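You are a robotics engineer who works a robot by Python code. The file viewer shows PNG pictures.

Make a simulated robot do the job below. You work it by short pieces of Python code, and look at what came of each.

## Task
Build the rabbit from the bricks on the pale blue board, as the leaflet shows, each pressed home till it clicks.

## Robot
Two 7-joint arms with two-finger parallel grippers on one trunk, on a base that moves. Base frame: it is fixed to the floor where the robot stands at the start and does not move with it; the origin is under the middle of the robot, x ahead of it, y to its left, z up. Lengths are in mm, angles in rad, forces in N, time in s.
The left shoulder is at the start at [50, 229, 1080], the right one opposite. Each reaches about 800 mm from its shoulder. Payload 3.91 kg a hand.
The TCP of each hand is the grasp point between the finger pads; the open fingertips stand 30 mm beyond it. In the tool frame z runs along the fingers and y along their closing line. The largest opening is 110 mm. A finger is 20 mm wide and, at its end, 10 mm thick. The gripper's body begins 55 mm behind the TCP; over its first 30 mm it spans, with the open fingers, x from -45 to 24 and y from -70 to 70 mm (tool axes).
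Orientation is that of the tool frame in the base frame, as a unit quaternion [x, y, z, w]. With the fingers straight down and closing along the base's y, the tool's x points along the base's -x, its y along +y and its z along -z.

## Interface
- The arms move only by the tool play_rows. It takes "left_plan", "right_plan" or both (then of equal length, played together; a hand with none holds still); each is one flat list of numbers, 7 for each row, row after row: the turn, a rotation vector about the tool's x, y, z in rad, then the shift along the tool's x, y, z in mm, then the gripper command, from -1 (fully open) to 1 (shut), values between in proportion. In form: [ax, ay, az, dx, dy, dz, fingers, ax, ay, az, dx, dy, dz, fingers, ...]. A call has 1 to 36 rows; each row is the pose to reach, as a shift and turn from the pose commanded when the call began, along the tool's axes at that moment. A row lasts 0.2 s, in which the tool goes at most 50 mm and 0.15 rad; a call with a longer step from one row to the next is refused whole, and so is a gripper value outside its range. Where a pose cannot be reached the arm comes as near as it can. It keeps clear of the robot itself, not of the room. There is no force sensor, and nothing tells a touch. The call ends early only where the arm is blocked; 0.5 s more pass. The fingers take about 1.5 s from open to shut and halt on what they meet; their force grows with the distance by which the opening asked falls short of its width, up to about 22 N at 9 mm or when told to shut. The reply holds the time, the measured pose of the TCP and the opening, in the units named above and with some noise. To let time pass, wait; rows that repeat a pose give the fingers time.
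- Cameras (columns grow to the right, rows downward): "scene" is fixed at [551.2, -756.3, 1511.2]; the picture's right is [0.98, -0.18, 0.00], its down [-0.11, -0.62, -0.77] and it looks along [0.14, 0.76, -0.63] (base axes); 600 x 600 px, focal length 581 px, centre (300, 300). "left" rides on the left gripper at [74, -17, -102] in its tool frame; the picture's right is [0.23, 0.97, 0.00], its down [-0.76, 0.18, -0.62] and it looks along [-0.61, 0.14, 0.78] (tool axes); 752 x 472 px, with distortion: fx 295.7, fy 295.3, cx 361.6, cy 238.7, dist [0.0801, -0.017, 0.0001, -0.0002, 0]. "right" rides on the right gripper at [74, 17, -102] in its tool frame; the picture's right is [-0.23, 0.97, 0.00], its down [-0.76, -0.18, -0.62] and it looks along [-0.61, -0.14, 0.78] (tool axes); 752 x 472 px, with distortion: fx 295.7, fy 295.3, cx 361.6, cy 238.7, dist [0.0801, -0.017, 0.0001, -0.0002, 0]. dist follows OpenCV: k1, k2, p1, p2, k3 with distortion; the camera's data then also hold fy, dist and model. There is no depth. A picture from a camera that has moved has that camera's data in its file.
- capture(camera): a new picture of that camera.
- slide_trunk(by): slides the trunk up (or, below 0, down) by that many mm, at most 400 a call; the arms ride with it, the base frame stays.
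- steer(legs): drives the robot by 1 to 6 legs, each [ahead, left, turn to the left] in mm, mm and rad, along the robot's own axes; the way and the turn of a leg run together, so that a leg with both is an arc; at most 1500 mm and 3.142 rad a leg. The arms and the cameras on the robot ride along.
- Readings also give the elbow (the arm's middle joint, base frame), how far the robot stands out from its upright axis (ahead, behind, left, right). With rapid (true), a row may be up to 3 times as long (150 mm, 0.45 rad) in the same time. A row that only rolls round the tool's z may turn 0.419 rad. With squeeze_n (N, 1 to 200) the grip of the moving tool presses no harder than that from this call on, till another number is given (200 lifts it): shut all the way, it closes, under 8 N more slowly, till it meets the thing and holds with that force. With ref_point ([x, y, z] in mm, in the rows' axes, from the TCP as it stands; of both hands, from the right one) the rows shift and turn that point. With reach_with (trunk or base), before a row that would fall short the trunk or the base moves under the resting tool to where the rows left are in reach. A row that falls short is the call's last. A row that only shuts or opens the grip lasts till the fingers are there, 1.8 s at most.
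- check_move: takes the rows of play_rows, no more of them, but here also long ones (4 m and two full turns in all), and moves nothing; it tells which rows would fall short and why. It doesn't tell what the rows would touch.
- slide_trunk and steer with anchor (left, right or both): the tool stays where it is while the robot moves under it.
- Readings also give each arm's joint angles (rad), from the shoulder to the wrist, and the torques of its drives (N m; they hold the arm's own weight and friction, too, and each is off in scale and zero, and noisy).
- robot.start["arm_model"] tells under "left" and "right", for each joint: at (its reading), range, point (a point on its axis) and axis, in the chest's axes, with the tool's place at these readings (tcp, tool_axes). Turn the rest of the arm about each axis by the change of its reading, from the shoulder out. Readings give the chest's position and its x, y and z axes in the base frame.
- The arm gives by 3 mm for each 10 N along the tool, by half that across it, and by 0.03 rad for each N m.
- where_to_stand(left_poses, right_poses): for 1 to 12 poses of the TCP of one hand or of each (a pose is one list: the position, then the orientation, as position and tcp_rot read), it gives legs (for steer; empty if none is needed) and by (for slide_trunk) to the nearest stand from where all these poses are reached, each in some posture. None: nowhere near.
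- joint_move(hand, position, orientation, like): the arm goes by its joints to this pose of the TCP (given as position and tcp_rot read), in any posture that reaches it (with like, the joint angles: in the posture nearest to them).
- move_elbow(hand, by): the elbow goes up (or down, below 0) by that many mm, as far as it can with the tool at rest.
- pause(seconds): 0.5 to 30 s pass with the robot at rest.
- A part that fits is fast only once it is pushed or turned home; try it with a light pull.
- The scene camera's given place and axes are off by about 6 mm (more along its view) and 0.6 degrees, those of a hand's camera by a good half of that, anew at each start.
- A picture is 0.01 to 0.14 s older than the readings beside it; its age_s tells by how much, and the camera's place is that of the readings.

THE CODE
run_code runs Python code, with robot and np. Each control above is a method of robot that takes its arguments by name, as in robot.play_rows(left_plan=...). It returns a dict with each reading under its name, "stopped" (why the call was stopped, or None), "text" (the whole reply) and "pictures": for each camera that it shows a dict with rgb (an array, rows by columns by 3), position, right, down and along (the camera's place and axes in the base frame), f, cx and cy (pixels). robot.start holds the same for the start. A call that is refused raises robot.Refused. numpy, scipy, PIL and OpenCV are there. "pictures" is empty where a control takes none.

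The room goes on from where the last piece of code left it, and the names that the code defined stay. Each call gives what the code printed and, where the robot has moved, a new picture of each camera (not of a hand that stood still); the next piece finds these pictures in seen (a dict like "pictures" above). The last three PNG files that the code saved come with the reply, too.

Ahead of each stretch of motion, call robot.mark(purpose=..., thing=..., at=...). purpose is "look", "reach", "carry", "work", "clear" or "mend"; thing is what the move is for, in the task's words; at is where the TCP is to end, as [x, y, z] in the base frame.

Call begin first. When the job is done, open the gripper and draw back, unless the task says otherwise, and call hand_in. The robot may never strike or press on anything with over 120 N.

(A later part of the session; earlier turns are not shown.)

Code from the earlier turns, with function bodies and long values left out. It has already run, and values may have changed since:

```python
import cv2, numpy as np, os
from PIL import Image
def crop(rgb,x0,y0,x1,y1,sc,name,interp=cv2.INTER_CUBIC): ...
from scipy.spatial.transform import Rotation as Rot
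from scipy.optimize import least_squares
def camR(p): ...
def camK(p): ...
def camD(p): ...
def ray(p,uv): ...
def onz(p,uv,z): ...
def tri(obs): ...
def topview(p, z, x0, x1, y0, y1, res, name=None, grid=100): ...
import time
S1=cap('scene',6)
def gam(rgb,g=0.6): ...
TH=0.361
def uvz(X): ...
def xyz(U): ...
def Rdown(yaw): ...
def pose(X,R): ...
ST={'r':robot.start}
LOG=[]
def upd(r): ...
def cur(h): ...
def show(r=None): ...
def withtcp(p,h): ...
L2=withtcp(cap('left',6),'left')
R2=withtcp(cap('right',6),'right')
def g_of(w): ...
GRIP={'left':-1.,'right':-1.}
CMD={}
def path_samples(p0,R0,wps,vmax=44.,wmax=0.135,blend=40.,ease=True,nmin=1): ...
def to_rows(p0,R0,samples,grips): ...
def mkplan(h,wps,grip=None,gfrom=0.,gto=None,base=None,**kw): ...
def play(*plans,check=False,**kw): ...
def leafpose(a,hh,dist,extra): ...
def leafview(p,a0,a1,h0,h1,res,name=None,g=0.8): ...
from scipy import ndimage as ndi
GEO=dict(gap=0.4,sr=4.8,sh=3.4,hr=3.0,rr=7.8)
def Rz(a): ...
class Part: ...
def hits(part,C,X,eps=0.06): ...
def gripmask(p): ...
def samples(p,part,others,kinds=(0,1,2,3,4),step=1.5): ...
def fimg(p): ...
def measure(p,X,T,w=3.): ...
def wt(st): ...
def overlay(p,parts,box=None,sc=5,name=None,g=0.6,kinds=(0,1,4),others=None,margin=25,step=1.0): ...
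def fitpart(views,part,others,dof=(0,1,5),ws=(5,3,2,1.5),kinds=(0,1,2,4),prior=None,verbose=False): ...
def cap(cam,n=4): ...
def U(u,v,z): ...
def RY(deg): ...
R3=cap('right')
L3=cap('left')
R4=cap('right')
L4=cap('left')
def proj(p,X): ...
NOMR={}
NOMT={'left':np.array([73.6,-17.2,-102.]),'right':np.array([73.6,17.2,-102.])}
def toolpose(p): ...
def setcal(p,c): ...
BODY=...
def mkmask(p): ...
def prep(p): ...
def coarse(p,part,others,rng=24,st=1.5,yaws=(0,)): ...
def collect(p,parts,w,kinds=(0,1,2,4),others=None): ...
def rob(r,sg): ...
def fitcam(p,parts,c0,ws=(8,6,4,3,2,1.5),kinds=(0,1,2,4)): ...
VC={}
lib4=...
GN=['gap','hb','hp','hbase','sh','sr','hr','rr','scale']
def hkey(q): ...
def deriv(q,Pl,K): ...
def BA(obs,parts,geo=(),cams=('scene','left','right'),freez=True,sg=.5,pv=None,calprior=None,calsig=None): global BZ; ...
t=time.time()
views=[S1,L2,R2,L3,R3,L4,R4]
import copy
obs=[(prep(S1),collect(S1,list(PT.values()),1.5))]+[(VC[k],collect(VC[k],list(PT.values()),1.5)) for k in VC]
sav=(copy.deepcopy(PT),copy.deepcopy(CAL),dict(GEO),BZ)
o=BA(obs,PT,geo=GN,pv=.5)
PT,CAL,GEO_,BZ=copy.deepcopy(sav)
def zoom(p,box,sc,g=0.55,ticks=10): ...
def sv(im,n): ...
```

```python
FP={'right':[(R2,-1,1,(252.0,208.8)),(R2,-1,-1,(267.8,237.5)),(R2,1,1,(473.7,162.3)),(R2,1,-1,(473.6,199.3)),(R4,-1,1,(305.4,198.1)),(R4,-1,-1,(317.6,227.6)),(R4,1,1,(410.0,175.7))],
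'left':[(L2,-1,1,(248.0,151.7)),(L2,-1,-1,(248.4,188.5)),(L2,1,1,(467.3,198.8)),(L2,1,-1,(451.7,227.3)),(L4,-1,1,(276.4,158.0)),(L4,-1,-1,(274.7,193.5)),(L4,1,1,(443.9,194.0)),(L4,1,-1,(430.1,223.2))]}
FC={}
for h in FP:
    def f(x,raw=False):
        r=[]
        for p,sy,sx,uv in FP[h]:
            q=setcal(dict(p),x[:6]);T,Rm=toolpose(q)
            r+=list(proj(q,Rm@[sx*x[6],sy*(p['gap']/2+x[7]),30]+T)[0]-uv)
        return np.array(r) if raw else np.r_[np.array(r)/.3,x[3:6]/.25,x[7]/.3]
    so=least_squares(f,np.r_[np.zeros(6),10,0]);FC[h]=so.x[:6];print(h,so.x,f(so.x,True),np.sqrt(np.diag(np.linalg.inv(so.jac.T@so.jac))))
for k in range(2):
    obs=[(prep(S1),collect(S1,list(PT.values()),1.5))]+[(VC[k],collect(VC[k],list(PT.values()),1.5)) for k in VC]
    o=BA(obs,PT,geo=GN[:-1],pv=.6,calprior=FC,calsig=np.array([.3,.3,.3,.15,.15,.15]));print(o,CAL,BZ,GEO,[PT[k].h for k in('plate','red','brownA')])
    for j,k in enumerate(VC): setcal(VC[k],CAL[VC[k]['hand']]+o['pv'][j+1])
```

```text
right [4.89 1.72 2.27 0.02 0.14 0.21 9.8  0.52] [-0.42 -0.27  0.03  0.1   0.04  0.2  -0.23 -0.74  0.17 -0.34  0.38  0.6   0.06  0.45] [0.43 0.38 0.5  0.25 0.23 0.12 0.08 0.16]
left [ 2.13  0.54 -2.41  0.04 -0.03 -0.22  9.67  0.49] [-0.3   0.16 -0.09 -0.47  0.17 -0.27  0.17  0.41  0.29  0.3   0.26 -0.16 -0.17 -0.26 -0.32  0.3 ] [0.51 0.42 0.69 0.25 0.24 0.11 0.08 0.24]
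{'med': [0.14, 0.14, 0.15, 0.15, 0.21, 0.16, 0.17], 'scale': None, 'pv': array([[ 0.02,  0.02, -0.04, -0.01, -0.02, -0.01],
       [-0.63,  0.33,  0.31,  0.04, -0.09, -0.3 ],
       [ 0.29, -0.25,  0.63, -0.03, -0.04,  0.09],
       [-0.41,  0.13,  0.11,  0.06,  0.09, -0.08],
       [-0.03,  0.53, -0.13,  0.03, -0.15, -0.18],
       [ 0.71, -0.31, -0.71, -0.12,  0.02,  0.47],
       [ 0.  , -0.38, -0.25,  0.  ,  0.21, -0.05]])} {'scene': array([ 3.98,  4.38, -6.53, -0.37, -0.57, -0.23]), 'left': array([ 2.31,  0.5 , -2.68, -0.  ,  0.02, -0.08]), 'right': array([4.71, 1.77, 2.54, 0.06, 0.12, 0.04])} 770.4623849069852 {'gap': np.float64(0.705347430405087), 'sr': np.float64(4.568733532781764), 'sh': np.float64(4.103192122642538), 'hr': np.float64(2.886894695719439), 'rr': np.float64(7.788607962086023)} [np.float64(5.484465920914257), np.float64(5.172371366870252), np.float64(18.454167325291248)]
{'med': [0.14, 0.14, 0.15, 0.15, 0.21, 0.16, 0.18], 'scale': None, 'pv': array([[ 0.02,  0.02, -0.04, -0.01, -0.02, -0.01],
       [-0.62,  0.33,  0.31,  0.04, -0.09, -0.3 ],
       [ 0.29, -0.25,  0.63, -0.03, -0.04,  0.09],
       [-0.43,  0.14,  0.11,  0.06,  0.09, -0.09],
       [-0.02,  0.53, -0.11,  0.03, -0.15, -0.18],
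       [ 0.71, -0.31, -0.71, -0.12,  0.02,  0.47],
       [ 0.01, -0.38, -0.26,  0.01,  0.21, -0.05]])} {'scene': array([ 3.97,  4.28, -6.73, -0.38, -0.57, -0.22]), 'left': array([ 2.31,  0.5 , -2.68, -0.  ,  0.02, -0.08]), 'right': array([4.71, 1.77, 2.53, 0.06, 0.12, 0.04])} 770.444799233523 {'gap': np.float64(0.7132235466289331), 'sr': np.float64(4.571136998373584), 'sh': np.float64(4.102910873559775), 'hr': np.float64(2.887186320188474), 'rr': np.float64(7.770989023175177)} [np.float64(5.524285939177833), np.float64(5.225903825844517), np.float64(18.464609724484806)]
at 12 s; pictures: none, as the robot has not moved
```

```python
lib5=r'''
def tool_est(p):
    """TCP pose from the (refined) camera pose and the calibrated mount"""
    h=p['hand'];c=CAL[h];Rc=Rot.from_rotvec(c[3:6]/100).as_matrix()@NOMR[h]
    Rm=np.array([p['right'],p['down'],p['along']]).T@Rc;u_,_,vt_=np.linalg.svd(Rm);Rm=u_@vt_
    return p['position']-Rm@(NOMT[h]+c[:3]),Rm
def mkmask(p):
    h=p['hand'];m=np.zeros(p['rgb'].shape[:2],np.uint8);cv2.fillPoly(m,[np.array(BODY[h],np.int32)],1);m=cv2.dilate(m,np.ones((5,5),np.uint8))
    T,Rm=tool_est(p);g=p['gap']/2+.3;m2=m*0
    for sg in(-1,1):
        for (xa,y0,y1,z0,z1) in((10.2,0,10.3,0,30.2),(10.5,0,19,-58,12)):
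            B=np.array([[x,sg*(g+y),z] for x in(-xa,xa) for y in(y0,y1) for z in np.linspace(z0,z1,4)])
            uv=proj(p,B@Rm.T+T);cv2.fillConvexPoly(m2,cv2.convexHull(uv.round().astype(np.int32)),1)
    p['mask']=(m|cv2.dilate(m2,np.ones((5,5),np.uint8)))>0;return p
def fitview(p,groups,others,ws=(5,3,2,1.5),kinds=(0,1,2,4),camsig=(.5,.5,.5,.2,.2,.2),gsig=None,dofs=None):
    """groups: lists of parts that move together (changed in place); the camera's own pose is refined too"""
    h=p['hand'];c=p.get('dc',np.zeros(6)).copy();ng=len(groups)
    dofs=dofs or [(0,1,5)]*ng;gsig=gsig or [np.array([20,20,20,20,20,20.])]*ng;tot=np.zeros((ng,6))
    for w in ws:
        setcal(p,CAL[h]+c);D=[]
        for gi,G in enumerate(groups):
            ms=collect(p,G,w,kinds if w<4.5 else tuple(k for k in kinds if k!=2),others)
            if not ms: D.append(None);continue
            dd={q.name:q for q in G};X=np.vstack([a[1]@dd[a[0]].R.T+dd[a[0]].t for a in ms])
            D.append((X,)+tuple(np.concatenate([a[i] for a in ms]) for i in(2,3,4)))
        piv=[G[0].t.copy() for G in groups];o=np.r_[0,np.cumsum([len(d) for d in dofs])]+6
        def un(x,gi): f=np.zeros(6);f[list(dofs[gi])]=x[o[gi]:o[gi+1]];return f
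        def res(x,split=False):
            setcal(p,CAL[h]+(x[:6] if camsig is not None else c));out=[]
            for gi,d in enumerate(D):
                f=un(x,gi)
                if d is not None:
                    X,m,n,W_=d;Y=(X-piv[gi])@Rot.from_rotvec(f[3:]/50).as_matrix().T+piv[gi]+f[:3];r=((proj(p,Y)-m)*n).sum(1)
                    out.append(r[W_>.5] if split else rob(r,w/4+.1)*W_)
                elif split: out.append(np.zeros(0))
                if not split: out.append((tot[gi]+f)/gsig[gi]*1.0)
            if split: return out
            out.append(x[:6]/np.array(camsig)*1.0 if camsig is not None else x[:6]-c);return np.concatenate(out)
        x=least_squares(res,np.r_[c,np.zeros(o[-1]-6)],max_nfev=15).x
        rr=res(x,True)
        if camsig is not None: c=x[:6].copy()
        for gi,G in enumerate(groups):
            f=un(x,gi);tot[gi]+=f;Rm=Rot.from_rotvec(f[3:]/50).as_matrix()
            for q in G: q.t=Rm@(q.t-piv[gi])+piv[gi]+f[:3];q.R=Rm@q.R
    p['dc']=c;setcal(p,CAL[h]+c)
    return [dict(g=G[0].name,n=len(r),med=round(float(np.median(np.abs(r))),2) if len(r) else None,d=tot[i].round(2)) for i,(G,r) in enumerate(zip(groups,rr))]
def look(h,n=4):
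    p=cap(h,n);p['dc']=np.zeros(6);prep(p);VIEWS.append(p);return p
def adopt(p):
    T,Rm=tool_est(p);old=CMD.get(p['hand']);CMD[p['hand']]=(T,Rot.from_matrix(Rm))
    if old is not None: print('  est-cmd',uvz(T-old[0])[0],(Rot.from_matrix(Rm)*old[1].inv()).as_rotvec()*1000,'mrad')
def go(h,wps,**kw): return mkplan(h,wps,base=CMD[h],**kw)
def gripnow(h,g,**kw):
    r=upd(robot.play_rows(**{h+'_plan':[0,0,0,0,0,0,g]},**kw));GRIP[h]=g;return r
def wrap(a): return (a+180)%360-180
def pyaw(q): return wrap(np.degrees(q.yaw-TH))
def fingerclear(T,yawdeg,gap,parts,skip=()):
    """least gap in plan between the fingers (tip at T.z-30) and parts that reach above the tips"""
    Rm=RY(yawdeg).as_matrix();out=[]
    g=np.array([[x,sg*(gap/2+y),0] for sg in(-1,1) for x in np.linspace(-10,10,11) for y in(0,5,10.5)])@Rm.T+T
    for q in parts:
        if q.name in skip or q.t[2]+q.h+GEO['sh']<T[2]-30.5: continue
        L=(g-q.t)@q.R
        d=np.hypot(L[:,0],L[:,1])-8 if q.kind=='round' else np.hypot(np.maximum(np.abs(L[:,0])-q.nx*8,0),np.maximum(np.abs(L[:,1])-q.ny*8,0))
        out.append((round(float(d.min()),1),q.name))
    return sorted(out)[:3]
'''
open('/workdir/lib5.py','w').write(lib5); exec(lib5)
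VIEWS=[];ASM=['plate']
for k,q in PT.items(): print(k,uvz(q.t)[0],round(pyaw(q),1))
p=R4;p['dc']=np.zeros(6);prep(p)
print(fitview(p,[[PT['plate']],[PT['brownB']]],list(PT.values())),p['dc']);adopt(p)
q=PT['brownB'];ya=pyaw(q);T=q.t+[0,0,38]
print(ya,fingerclear(T,ya,52,PT.values(),['brownB']))
pl=go('right',[(T+[0,0,24],RY(ya),10),(T,RY(ya))],vmax=22)
robot.mark(purpose='reach',thing='brown 2x4 brick',at=list(map(float,T)))
play(pl);show()
p=look('right');print(fitview(p,[[PT['plate']],[PT['brownB']]],list(PT.values())),p['dc'])
Te,Re=tool_est(p);print('brick in tool',(q.t-Te)@Re,Rot.from_matrix(Re.T@q.R).as_euler('zyx',degrees=True),'est-cmd',uvz(Te-T))
overlay(p,list(PT.values()),(250,0,752,330),3,'a.png');
```

```text
blackA [570.76  50.17 770.44] 3.6
blackB [727.37   4.55 770.44] 4.7
pinkA [630.3  -85.2  770.44] -9.4
pinkB [706.76  48.21 770.44] -19.4
earA [ 718.83 -578.85  770.44] -41.9
earB [ 540.47 -554.33  770.44] -3.1
brownA [565.59 -31.18 770.44] 74.2
brownB [ 778.01 -298.65  770.44] -33.2
brownC [ 889.21 -399.6   770.44] 96.1
brownD [ 777.69 -510.91  770.44] 3.7
slope [ 818.94 -460.69  770.44] 10.0
tanA [805.75   9.67 770.44] 96.5
tanB [ 706.49 -103.73  770.44] -14.6
white23 [ 785.27 -114.22  770.44] -17.1
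white22 [ 838.63 -588.01  770.44] 18.6
brown22 [ 849.38 -295.31  770.44] -55.5
orange [893.3  -45.48 770.44] 5.7
purple [ 679.57 -545.98  770.44] -0.5
green22 [ 607.78 -150.58  770.44] 26.1
red [ 783.38 -608.76  770.44] -3.4
tile [827.54 -59.14 770.44] 16.6
plate [ 778.6  -196.95  770.44] -0.8
[{'g': 'plate', 'n': 1284, 'med': 0.13, 'd': array([-0.72, -0.08,  0.  ,  0.  ,  0.  ,  0.07])}, {'g': 'brownB', 'n': 394, 'med': 0.19, 'd': array([-0.55, -0.05,  0.  ,  0.  ,  0.  ,  0.09])}] [-0.    0.   -0.05 -0.01  0.09  0.07]
  est-cmd [42.55 13.34 -1.42] [-5.24  0.81  4.31] mrad
-33.05912885756396 [(17.5, 'plate'), (27.7, 'brown22'), (107.5, 'brownC')]
left [568.8, 212.3, 932.5] uv [607.12  -2.29 932.5 ] [-0.18, 0.984, 0.002, -0.001] gap 83.7 q [2.016, 1.056, -1.881, 2.339, -1.361, 1.485, -1.899] elbow [362.8, 431.6, 1145.6]
right [835.5, -2.3, 807.2] uv [ 780.83 -297.26  807.2 ] [0.107, 0.994, 0.0, 0.001] gap 51.7 q [1.492, 0.41, -1.717, 1.497, -1.632, 1.386, -1.468] elbow [780.1, -292.6, 1051.1]
t 13.4 stopped None base [341.4, -97.9, 0.355] [342.9, -98.8, 1079.2] [544.0, 295.0, 552.0, 399.0]
[{'g': 'plate', 'n': 1017, 'med': 0.14, 'd': array([-0.35,  0.37,  0.  ,  0.  ,  0.  ,  0.04])}, {'g': 'brownB', 'n': 457, 'med': 0.22, 'd': array([-0.31,  0.41,  0.  ,  0.  ,  0.  ,  0.01])}] [-0.   -0.    0.09 -0.1  -0.02 -0.02]
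brick in tool [-0.09 -1.12 37.14] [ 179.92   -0.01 -179.9 ] est-cmd [[ 0.35  1.43 -0.86]]
at 13 s; pictures: scene, right, a.png
```

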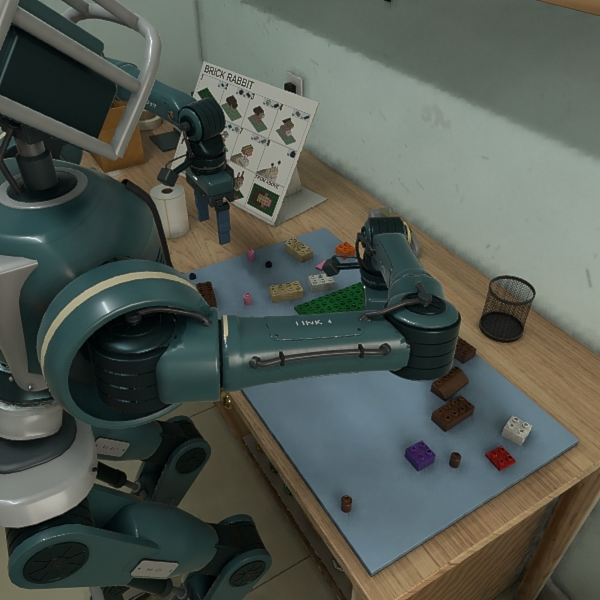

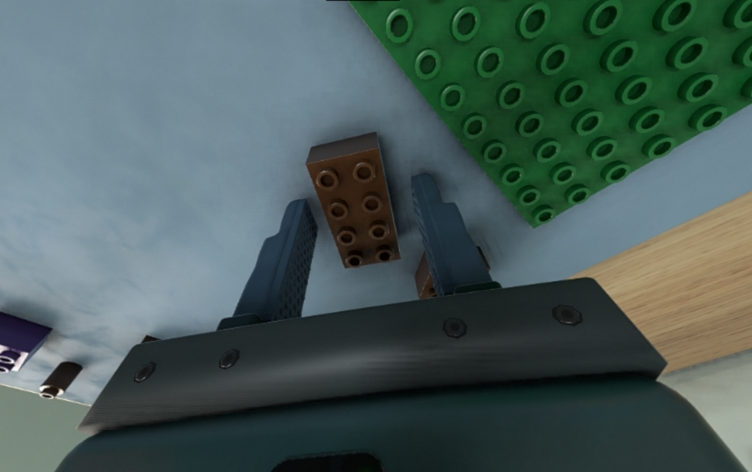

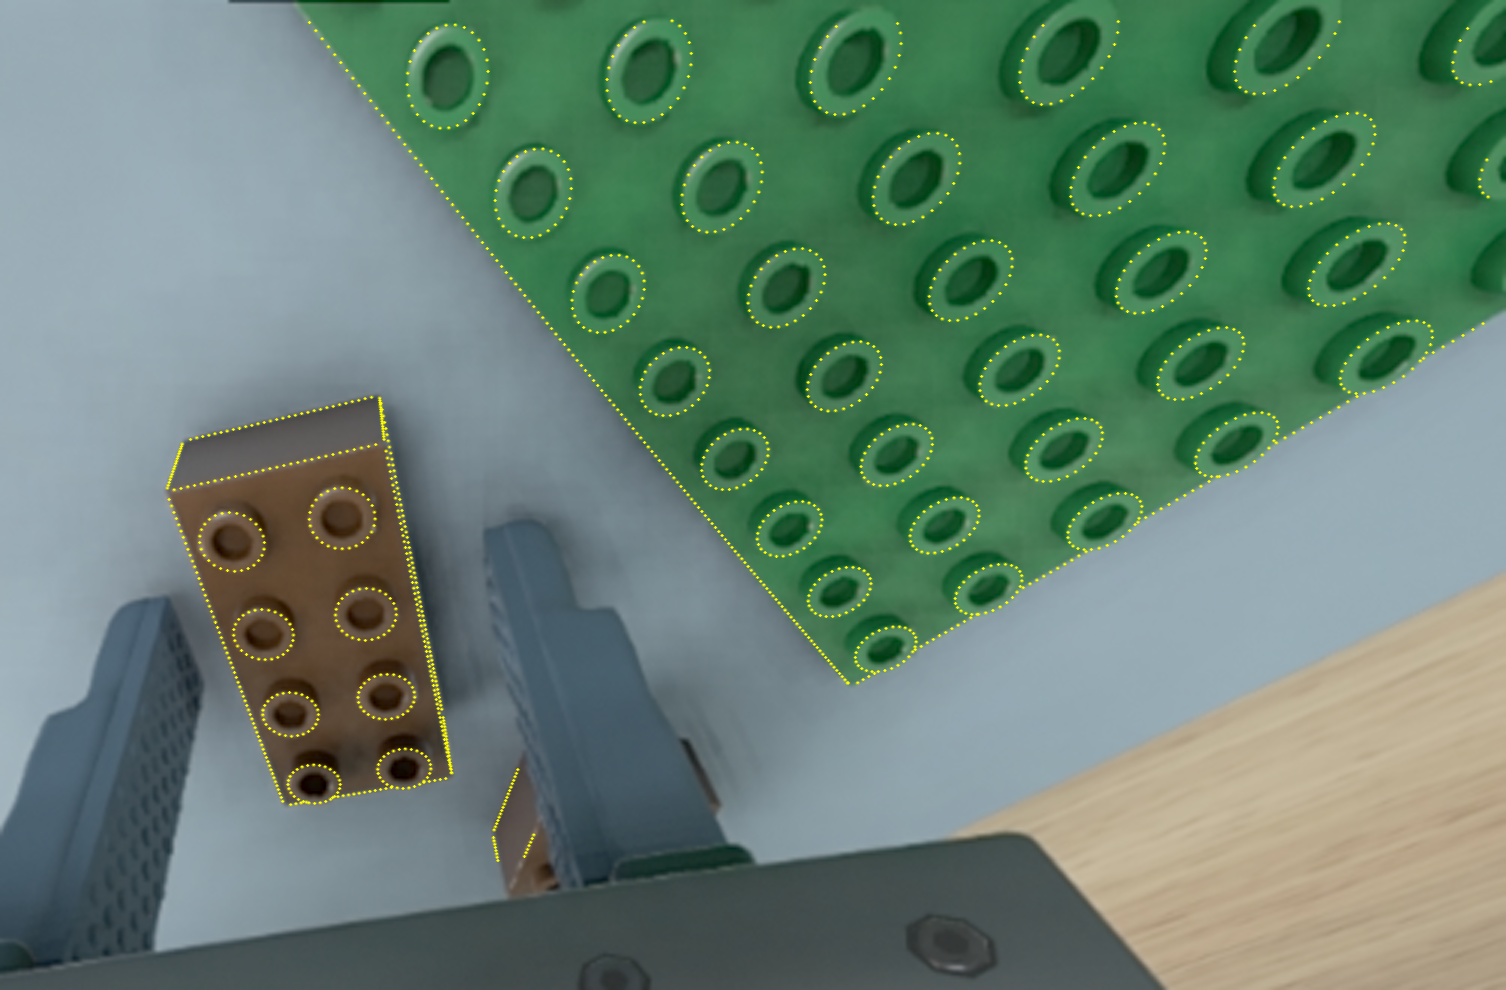

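```python
lib6=r'''
HB,HP=19.2,6.4
# name: model X, Y of the centre, height of the bottom over the plate's bottom, yaw of the part in the plate's frame
DESIGN={'brownB':(3,4,HP,0),'brownD':(3,2,HP,0),'brown22':(6,3,HP,0),'brownC':(2,3,HP+HB,90),'brownA':(4,3,HP+HB,90),'white22':(6,3,HP+HB,0),
'slope':(2,3,HP+2*HB,90),'tanB':(5,3,HP+2*HB,0),'orange':(9,1,HP,0),'red':(6,3,HP+3*HB,0),'green22':(9,1,HP+HB,0),'white23':(6.5,3,2*HP+3*HB,0),
'tile':(7.5,3,2*HP+4*HB,90),'tanA':(6,3,2*HP+4*HB,90),'blackA':(6.5,4.5,2*HP+5*HB,0),'blackB':(6.5,1.5,2*HP+5*HB,0),
'earA':(5.5,1.5,2*HP+5*HB,0),'earB':(5.5,4.5,2*HP+5*HB,0),'pinkA':(5.5,4.5,2*HP+6*HB,0),'pinkB':(5.5,1.5,2*HP+6*HB,0)}
def seat(k):
    X,Y,z,ya=DESIGN[k];P=PT['plate'];return P.R@Rz(np.radians(ya)),P.t+P.R@[80-16*X,48-16*Y,z]
HELD={}
def sethold(h,k,p,centre=False):
    T,Rm=tool_est(p);q=PT[k];t=(q.t-T)@Rm
    if centre: t[1]=0
    HELD[h]=(k,Rm.T@q.R,t)
def heldpose(h,T,Rm):
    k,Rl,tl=HELD[h];return Rm@Rl,T+Rm@tl
def toolfor(h,dz=0,yaw=None):
    """tool pose that puts the held part dz over its seat; of the part's symmetric turns the one nearest the tool yaw asked"""
    k,Rl,tl=HELD[h];Rs,ts=seat(k);q=PT[k];want=RY(YAW[k] if yaw is None else yaw)
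    if q.kind=='round':
        ax=want.apply(Rl[:,2]);v=np.cross(ax,Rs[:,2]);Rt=(Rot.from_rotvec(v)*want)
    else:
        syms=[0] if q.kind=='slope' else ([0,90,180,270] if q.nx==q.ny else [0,180])
        Rt=min([Rot.from_matrix(Rs@Rz(np.radians(a))@Rl.T) for a in syms],key=lambda r:(r*want.inv()).magnitude())
    return ts+[0,0,dz]-Rt.apply(tl),Rt
def seaterr(k):
    Rs,ts=seat(k);q=PT[k];P=PT['plate'];d=(q.t-ts)@P.R;Rr_=Rs.T@q.R
    ya=np.degrees(np.arctan2(Rr_[1,0],Rr_[0,0]));per=90 if q.nx==q.ny else 180;ya=0 if q.kind=='round' else (ya+per/2)%per-per/2
    zz=q.R[:,2]@P.R
    return d,ya,np.degrees(zz[:2])
def asm(): return [PT[k] for k in ASM]
def hoverfit(h,p,full=True,ws=(6,4,2.5,1.5),verbose=True,adof=(0,1,5),asig=None):
    k=HELD[h][0];q=PT[k];q.R,q.t=heldpose(h,*tool_est(p));al=list(PT.values())
    a=fitview(p,[asm()],al,ws=ws,dofs=[adof],gsig=None if asig is None else [asig])
    q.R,q.t=heldpose(h,*tool_est(p))
    rnd=q.kind=='round'
    b=fitview(p,[[q]],al,ws=(4,2.5,2,1.5),camsig=None,dofs=[((0,1,2,3,4) if rnd else (0,1,2,3,4,5)) if full else ((0,1) if rnd else (0,1,5))],gsig=[np.array([5,5,1.,.25,.25,5])])
    sethold(h,k,p);d,ya,tl=seaterr(k)
    if verbose:
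        print(a,p['dc'],b);print(' held in tool',HELD[h][2],'tilt',np.degrees(HELD[h][1][:2,2]),'| off seat',d,'yaw',round(ya,2),'tilt',tl)
    return d,ya,tl
YAW={'brownB':0}
'''
open('/workdir/lib6.py','w').write(lib6); exec(lib6)
adopt(p);sethold('right','brownB',p,True)
r=gripnow('right',1.);print(r['right_finger_gap'],r['time'])
T1,R1_=toolfor('right',9);T0=CMD['right'][0]
pl=go('right',[(T0+[0,0,34],CMD['right'][1],18),(T1+[0,0,18],R1_,18),(T1,R1_)],vmax=36)
robot.mark(purpose='carry',thing='brown 2x4 brick',at=list(map(float,T1)))
play(pl);show()
p=look('right');hoverfit('right',p);adopt(p)
overlay(p,asm()+[PT['brownB']],(200,0,650,330),3.2,'a.png');
```

```text
est-cmd [ 0.35  1.43 -0.86] [ 1.74 -0.6   1.61] mrad
30.7 14.2
left [568.8, 212.3, 932.5] uv [607.12  -2.29 932.5 ] [-0.18, 0.984, 0.002, -0.001] gap 83.7 q [2.016, 1.056, -1.881, 2.339, -1.361, 1.485, -1.899] elbow [362.8, 431.6, 1145.6]
right [834.6, 87.4, 823.8] uv [ 811.68 -213.02  823.8 ] [-0.172, 0.985, -0.001, 0.002] gap 30.7 q [1.499, 0.11, -1.684, 1.154, -1.592, 1.433, -2.079] elbow [766.1, -199.5, 1055.0]
t 16.1 stopped None base [341.4, -97.9, 0.355] [342.9, -98.8, 1079.2] [571.0, 295.0, 552.0, 308.0]
[{'g': 'plate', 'n': 936, 'med': 0.16, 'd': array([ 0.72,  0.97,  0.  ,  0.  ,  0.  , -0.07])}] [ 0.    0.    0.28 -0.08  0.06  0.05] [{'g': 'brownB', 'n': 351, 'med': 0.19, 'd': array([-0.21,  0.1 ,  0.86,  0.07,  0.09,  0.08])}]
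 held in tool [ 0.07  0.16 36.27] tilt [-0.08 -0.01] | off seat [ 0.51 -0.71  9.65] yaw -0.06 tilt [-0.02  0.37]
  est-cmd [ 1.6   0.04 -0.21] [-7.28 -4.42 -4.15] mrad
at 16 s; pictures: scene, right, a.png
```

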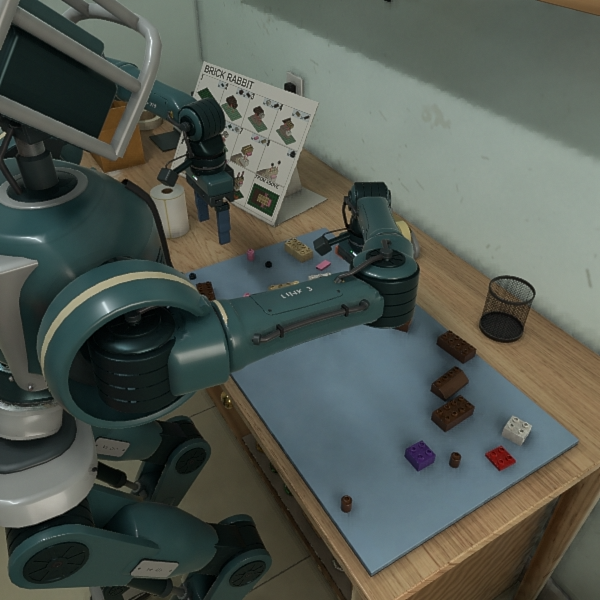

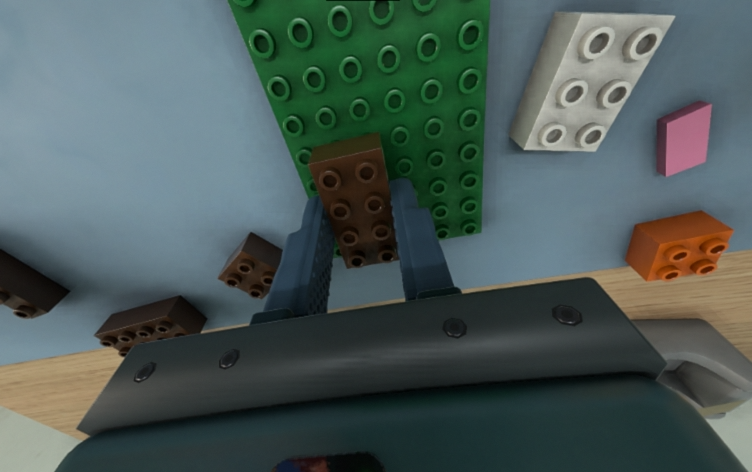

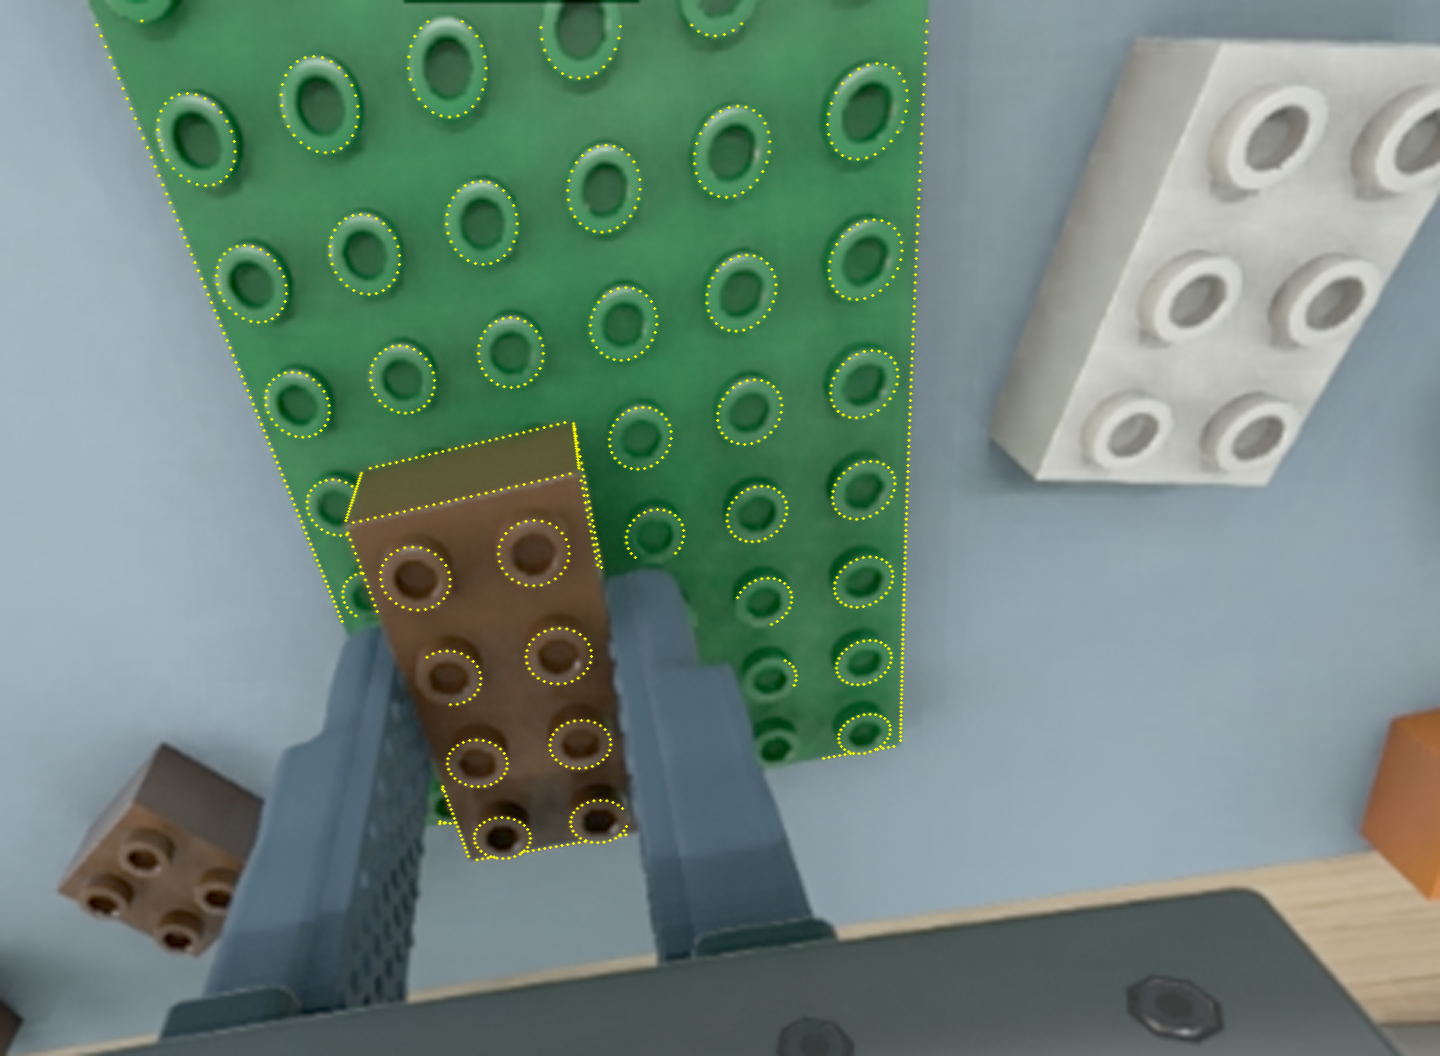

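```python
pb=VIEWS[-2];ph=VIEWS[-1]
for nm,pp,t0 in(('before',pb,[-0.09,-1.12,37.14]),('held',ph,[0,0,37.])):
  for kinds in((0,1,2,4),(1,2),(2,),(0,4)):
    Te,Re=tool_est(pp);q=PT['brownB'].at(Re@HELD['right'][1],Te+Re@t0)
    o=fitview(pp,[[q]],[q],ws=(3,2,1.5,1.5),kinds=kinds,camsig=None,dofs=[(0,1,2,5)])
    print(nm,kinds,(q.t-Te)@Re,o[0]['med'],o[0]['n'])
sv(np.hstack([zoom(pb,(295,120,415,280),6),zoom(ph,(295,120,415,280),6)]),'a.png')
```

```text
before (0, 1, 2, 4) [ 0.09 -1.05 36.91] 0.2 457
before (1, 2) [ 0.18 -1.09 36.74] 0.16 237
before (2,) [ 0.1  -1.08 36.79] 0.1 96
before (0, 4) [ 0.04 -1.01 37.18] 0.23 219
held (0, 1, 2, 4) [ 0.1   0.17 36.23] 0.19 351
held (1, 2) [ 0.01  0.13 36.34] 0.18 228
held (2,) [-0.05  0.13 36.37] 0.13 93
held (0, 4) [ 0.16  0.26 36.17] 0.2 124
at 16 s; pictures: a.png
```

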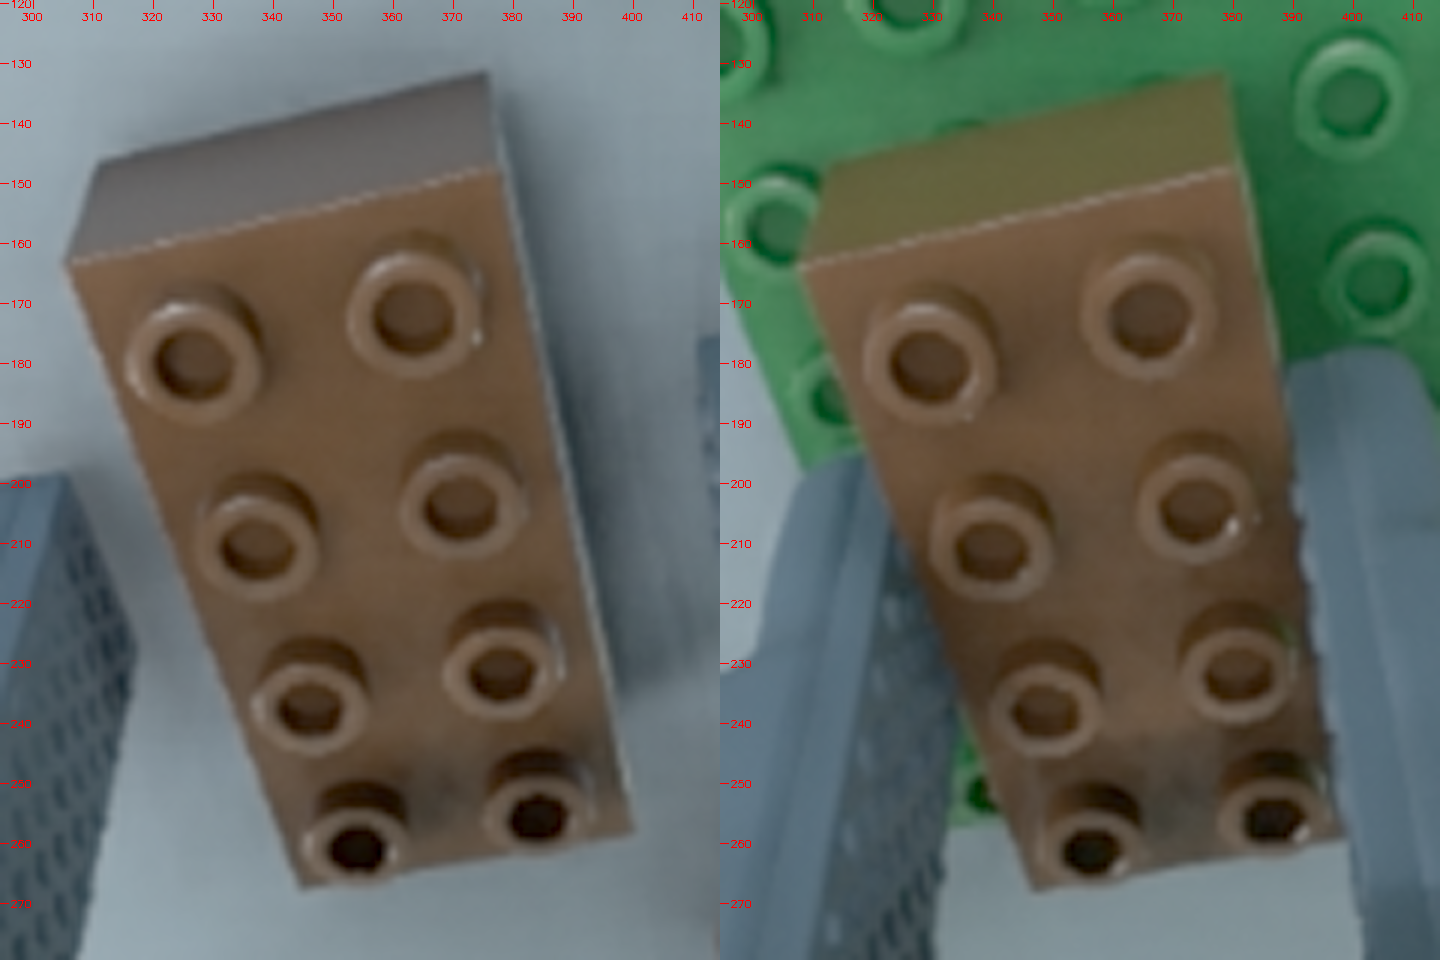

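```python
T1,R1_=toolfor('right',4.5)
robot.mark(purpose='carry',thing='brown 2x4 brick',at=list(map(float,T1)))
play(go('right',[(T1,R1_)],nmin=2));print(ST['r']['right_joint torques'],ST['r']['time'])
p=look('right');hoverfit('right',p);adopt(p)
```

```text
[12.04, -1.18, 3.53, -0.03, -0.05, -0.11, 0.02] 16.7
[{'g': 'plate', 'n': 933, 'med': 0.15, 'd': array([-1.06, -0.63,  0.  ,  0.  ,  0.  , -0.01])}] [-0.   -0.01  0.9  -0.1   0.09  0.07] [{'g': 'brownB', 'n': 350, 'med': 0.18, 'd': array([ 0.04,  0.01, -0.03,  0.05,  0.  , -0.  ])}]
 held in tool [ 0.04  0.16 36.31] tilt [-0.07 -0.06] | off seat [ 0.03 -0.71  5.58] yaw -0.12 tilt [ 0.11 -0.43]
  est-cmd [-1.15 -1.17  1.11] [ 5.47  4.37 -2.27] mrad
at 17 s; pictures: scene, right
```

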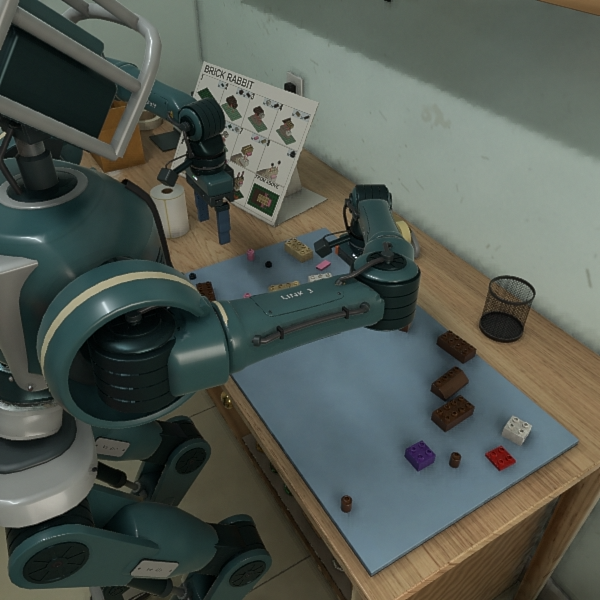

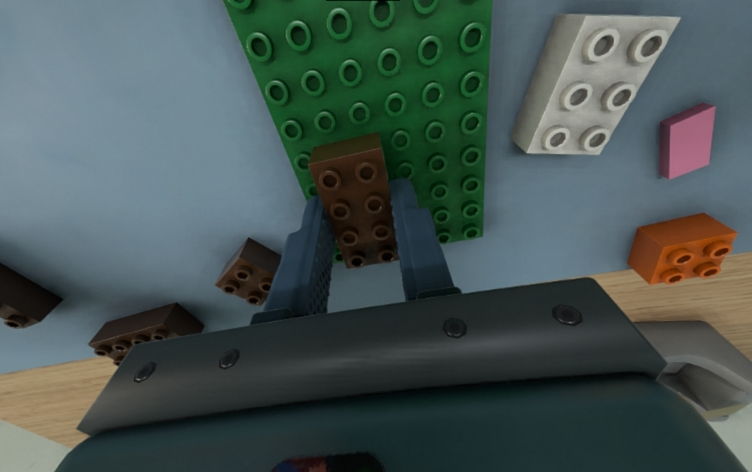

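```python
r=upd(robot.pause(seconds=0.5));print(r['right_joint angles'],r['right_position'],r['right_tcp_rot'])
p=look('right');hoverfit('right',p);adopt(p)
for l in LOG[-5:]: print(l['time'],l['right_joint angles'],l['right_position'],l['right_tcp_rot'],l['chest position'],l['chest axes'][2])
```

```text
[1.491, 0.115, -1.684, 1.155, -1.592, 1.421, -2.084] [834.5, 86.9, 818.4] [-0.172, 0.985, 0.004, 0.0]
[{'g': 'plate', 'n': 932, 'med': 0.16, 'd': array([ 0.15, -0.09,  0.  ,  0.  ,  0.  , -0.01])}] [ 0.   -0.01  1.32 -0.11  0.1   0.08] [{'g': 'brownB', 'n': 350, 'med': 0.18, 'd': array([-0.01,  0.03,  0.  ,  0.05,  0.01,  0.03])}]
 held in tool [ 0.04  0.2  36.31] tilt [-0.06 -0.12] | off seat [-0.04 -0.49  5.17] yaw -0.09 tilt [ 0.1  -0.48]
  est-cmd [ 0.04  0.06 -0.41] [-0.2  -0.12 -0.2 ] mrad
13.4 [1.492, 0.41, -1.717, 1.497, -1.632, 1.386, -1.468] [835.5, -2.3, 807.2] [0.107, 0.994, 0.0, 0.001] [342.9, -98.8, 1079.2] [0.0, 0.0, 1.0]
14.2 [1.492, 0.41, -1.717, 1.497, -1.632, 1.386, -1.468] [835.4, -2.3, 807.2] [0.107, 0.994, 0.0, 0.001] [342.9, -98.8, 1079.2] [0.0, 0.0, 1.0]
16.1 [1.499, 0.11, -1.684, 1.154, -1.592, 1.433, -2.079] [834.6, 87.4, 823.8] [-0.172, 0.985, -0.001, 0.002] [342.9, -98.8, 1079.2] [0.0, 0.0001, 1.0]
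16.7 [1.491, 0.117, -1.682, 1.155, -1.592, 1.421, -2.084] [834.5, 86.9, 818.4] [-0.172, 0.985, 0.004, 0.0] [342.9, -98.8, 1079.2] [0.0, 0.0001, 1.0]
17.2 [1.491, 0.115, -1.684, 1.155, -1.592, 1.421, -2.084] [834.5, 86.9, 818.4] [-0.172, 0.985, 0.004, 0.0] [342.9, -98.8, 1079.2] [0.0, 0.0, 1.0]
at 17 s; pictures: scene
```

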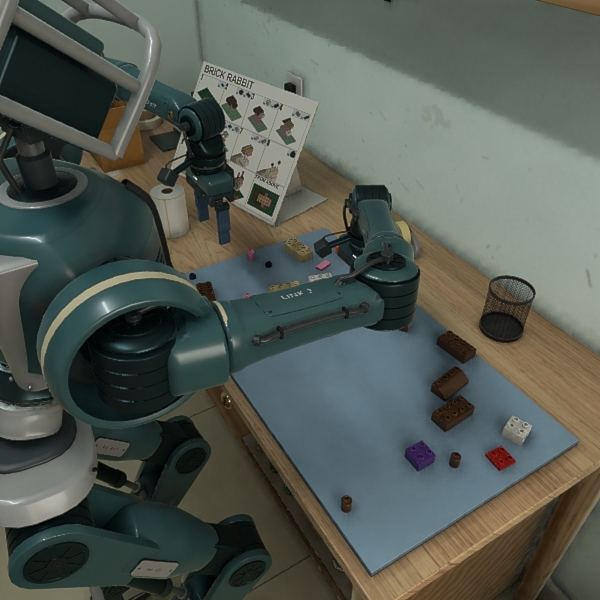

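```python
def press_plan(h,depth,corr=1.,n1=2,n2=3,rot=0.):
    k=HELD[h][0];d,ya,tl=seaterr(k);P=PT['plate'];T0,R0=CMD[h]
    lat=-P.R@[d[0],d[1],0]*corr
    R1=R0
    if rot:
        Tt,Rt=toolfor(h,0,yaw=np.degrees(np.arctan2(*(-R0.apply([1,0,0]))[1::-1])-TH));R1=Rot.from_rotvec((Rt*R0.inv()).as_rotvec()*rot)*R0
        lat=lat+R0.apply(HELD[h][2])-R1.apply(HELD[h][2]);lat[2]=0
    zs=list(np.linspace(d[2],min(d[2],3.6),n1+1)[1:])+list(np.linspace(min(d[2],3.6),-depth,n2+1)[1:]) if n1 else list(np.linspace(d[2],-depth,n2+1)[1:])
    sm=[(T0+lat+[0,0,z-d[2]],R1,1) for z in zs]
    return dict(h=h,p0=T0,R0=R0,sm=sm,gs=[GRIP[h]]*len(sm))
pl=press_plan('right',5,n1=1)
robot.mark(purpose='work',thing='brown 2x4 brick',at=list(map(float,pl['sm'][-1][0])))
r=play(pl);print(r['right_joint torques'],r['right_position'],r['right_finger_gap'],r['time'])
p=look('right');hoverfit('right',p);print('cmd-est',uvz(CMD['right'][0]-tool_est(p)[0]))
overlay(p,asm()+[PT['brownB']],(200,0,650,330),3.2,'a.png');
```

```text
[5.9, -1.53, 0.55, 0.46, 0.09, -0.68, 0.04] [834.9, 88.7, 818.3] 30.7 18.2
[{'g': 'plate', 'n': 788, 'med': 0.51, 'd': array([ 0.66,  0.71,  0.  ,  0.  ,  0.  , -0.01])}] [ 0.   -0.01  0.62 -0.08 -0.01 -0.01] [{'g': 'brownB', 'n': 348, 'med': 0.18, 'd': array([ 0.01, -0.01, -0.  ,  0.01,  0.  , -0.02])}]
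 held in tool [ 0.03  0.19 36.31] tilt [-0.06 -0.13] | off seat [1.23 0.13 3.72] yaw -0.02 tilt [-0.23 -0.73]
cmd-est [[-1.88 -0.41 -8.72]]
at 18 s; pictures: scene, a.png
```

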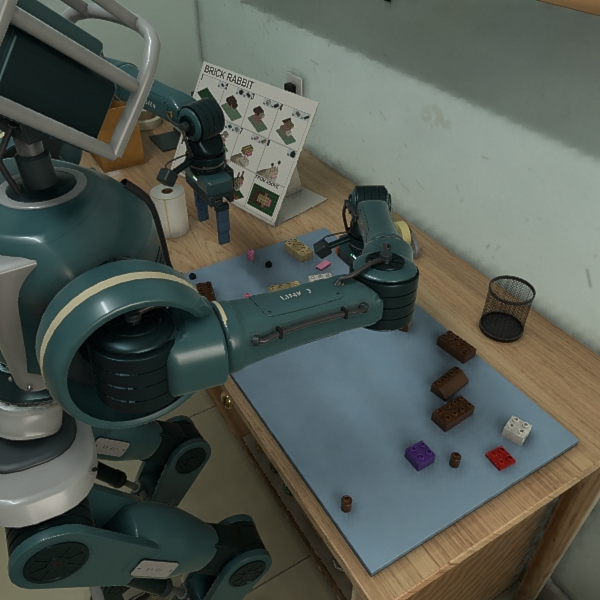

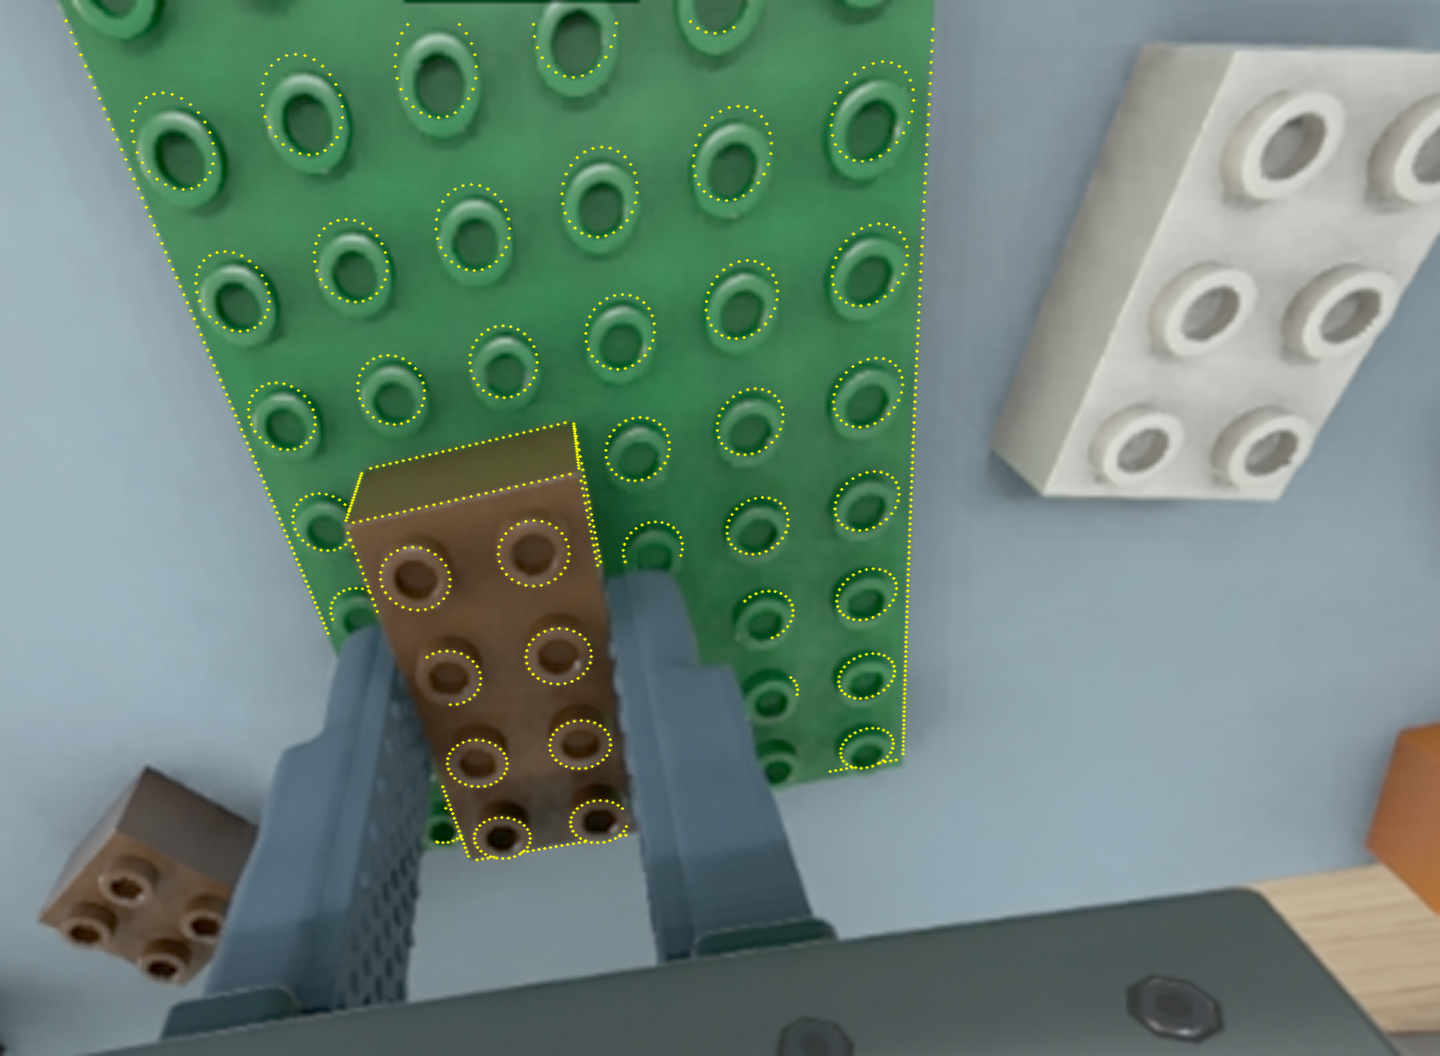

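```python
lib7=r'''
def grads(p):
    if 'gx' not in p:
        F=fimg(p);p['gx']=ndi.gaussian_filter(F,(.7,.7,0),order=(0,1,0));p['gy']=ndi.gaussian_filter(F,(.7,.7,0),order=(1,0,0))
    return p['gx'],p['gy']
def snap(p,G,others,rng=3.,zr=0.,st=.5,kinds=(0,1,2,4),yaws=(0,),camz=True):
    """grid search of a shift; the z part goes to the camera (camz) or the group"""
    gx,gy=grads(p);Xs=[];Ts=[]
    for q in G:
        Pl,Tl,K=samples(p,q,others,kinds,2.0);Xs.append(Pl@q.R.T+q.t);Ts.append(Tl@q.R.T)
    X=np.vstack(Xs);T=np.vstack(Ts)
    if len(X)<6: return None
    uv=proj(p,X);d=proj(p,X+T*.05)-uv;d/=np.linalg.norm(d,axis=1)[:,None]+1e-9
    J=np.stack([proj(p,X+e)-uv for e in np.eye(3)]+[proj(p,X+np.cross([0,0,np.radians(1)],X-G[0].t))-uv],2)
    a=np.arange(-rng,rng+.01,st);zs=np.arange(-zr,zr+.01,st) if zr else [0.]
    C=np.array([(x,y,z,w) for x in a for y in a for z in zs for w in yaws]);sc=[]
    for i in range(0,len(C),400):
        q=(uv[None]+np.einsum('nij,cj->cni',J,C[i:i+400])).astype(np.float32)
        g=-cv2.remap(gx,q[...,0],q[...,1],cv2.INTER_LINEAR)*d[None,:,1:2]+cv2.remap(gy,q[...,0],q[...,1],cv2.INTER_LINEAR)*d[None,:,0:1]
        sc.append((np.linalg.norm(g,axis=2)**.6).mean(1))
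    b=C[np.concatenate(sc).argmax()];piv=G[0].t.copy();Rm=Rz(np.radians(b[3]))
    for q in G: q.t=Rm@(q.t-piv)+piv+[b[0],b[1],0 if camz else b[2]];q.R=Rm@q.R
    if camz and b[2]: p['dc'][2]+=b[2];setcal(p,CAL[p['hand']]+p['dc'])
    return b
def hoverfit(h,p,full=True,verbose=True,adof=(0,1,5),asig=None,rng=3.,hz=1.):
    k=HELD[h][0];q=PT[k];q.R,q.t=heldpose(h,*tool_est(p));al=list(PT.values())
    s1=snap(p,asm(),al,rng,1.5)
    q.R,q.t=heldpose(h,*tool_est(p))
    a=fitview(p,[asm()],al,ws=(2.5,2,1.5),dofs=[adof],gsig=None if asig is None else [asig])
    q.R,q.t=heldpose(h,*tool_est(p));rnd=q.kind=='round'
    s2=snap(p,[q],al,1.5,hz,camz=False)
    b=fitview(p,[[q]],al,ws=(2.5,2,1.5,1.5),camsig=None,dofs=[((0,1,2,3,4) if rnd else (0,1,2,3,4,5)) if full else ((0,1) if rnd else (0,1,5))],gsig=[np.array([5,5,1.,.25,.25,5])])
    sethold(h,k,p);d,ya,tl=seaterr(k)
    if verbose:
        print(' fit: asm',a[0]['n'],a[0]['med'],'part',b[0]['n'],b[0]['med'],'dc',p['dc'],'plate',uvz(PT['plate'].t)[0],round(pyaw(PT['plate']),2))
        print(' held in tool',HELD[h][2],'tilt',np.degrees(HELD[h][1][:2,2]),'| OFF SEAT',d,'yaw',round(ya,2),'tilt',tl)
    return d,ya,tl
'''
open('/workdir/lib7.py','w').write(lib7); exec(lib7)
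hoverfit('right',p);print('cmd-est',uvz(CMD['right'][0]-tool_est(p)[0]))
overlay(p,asm()+[PT['brownB']],(200,0,650,330),3.2,'a.png');
```

```text
fit: asm 940 0.16 part 348 0.18 dc [ 0.   -0.01  0.59 -0.16  0.14  0.11] plate [ 780.01 -195.92  770.44] -0.75
 held in tool [ 0.03  0.19 36.32] tilt [-0.06 -0.14] | OFF SEAT [-0.46  0.23  3.68] yaw -0.02 tilt [-0.16 -0.64]
cmd-est [[-1.76 -0.24 -8.69]]
at 18 s; pictures: a.png
```

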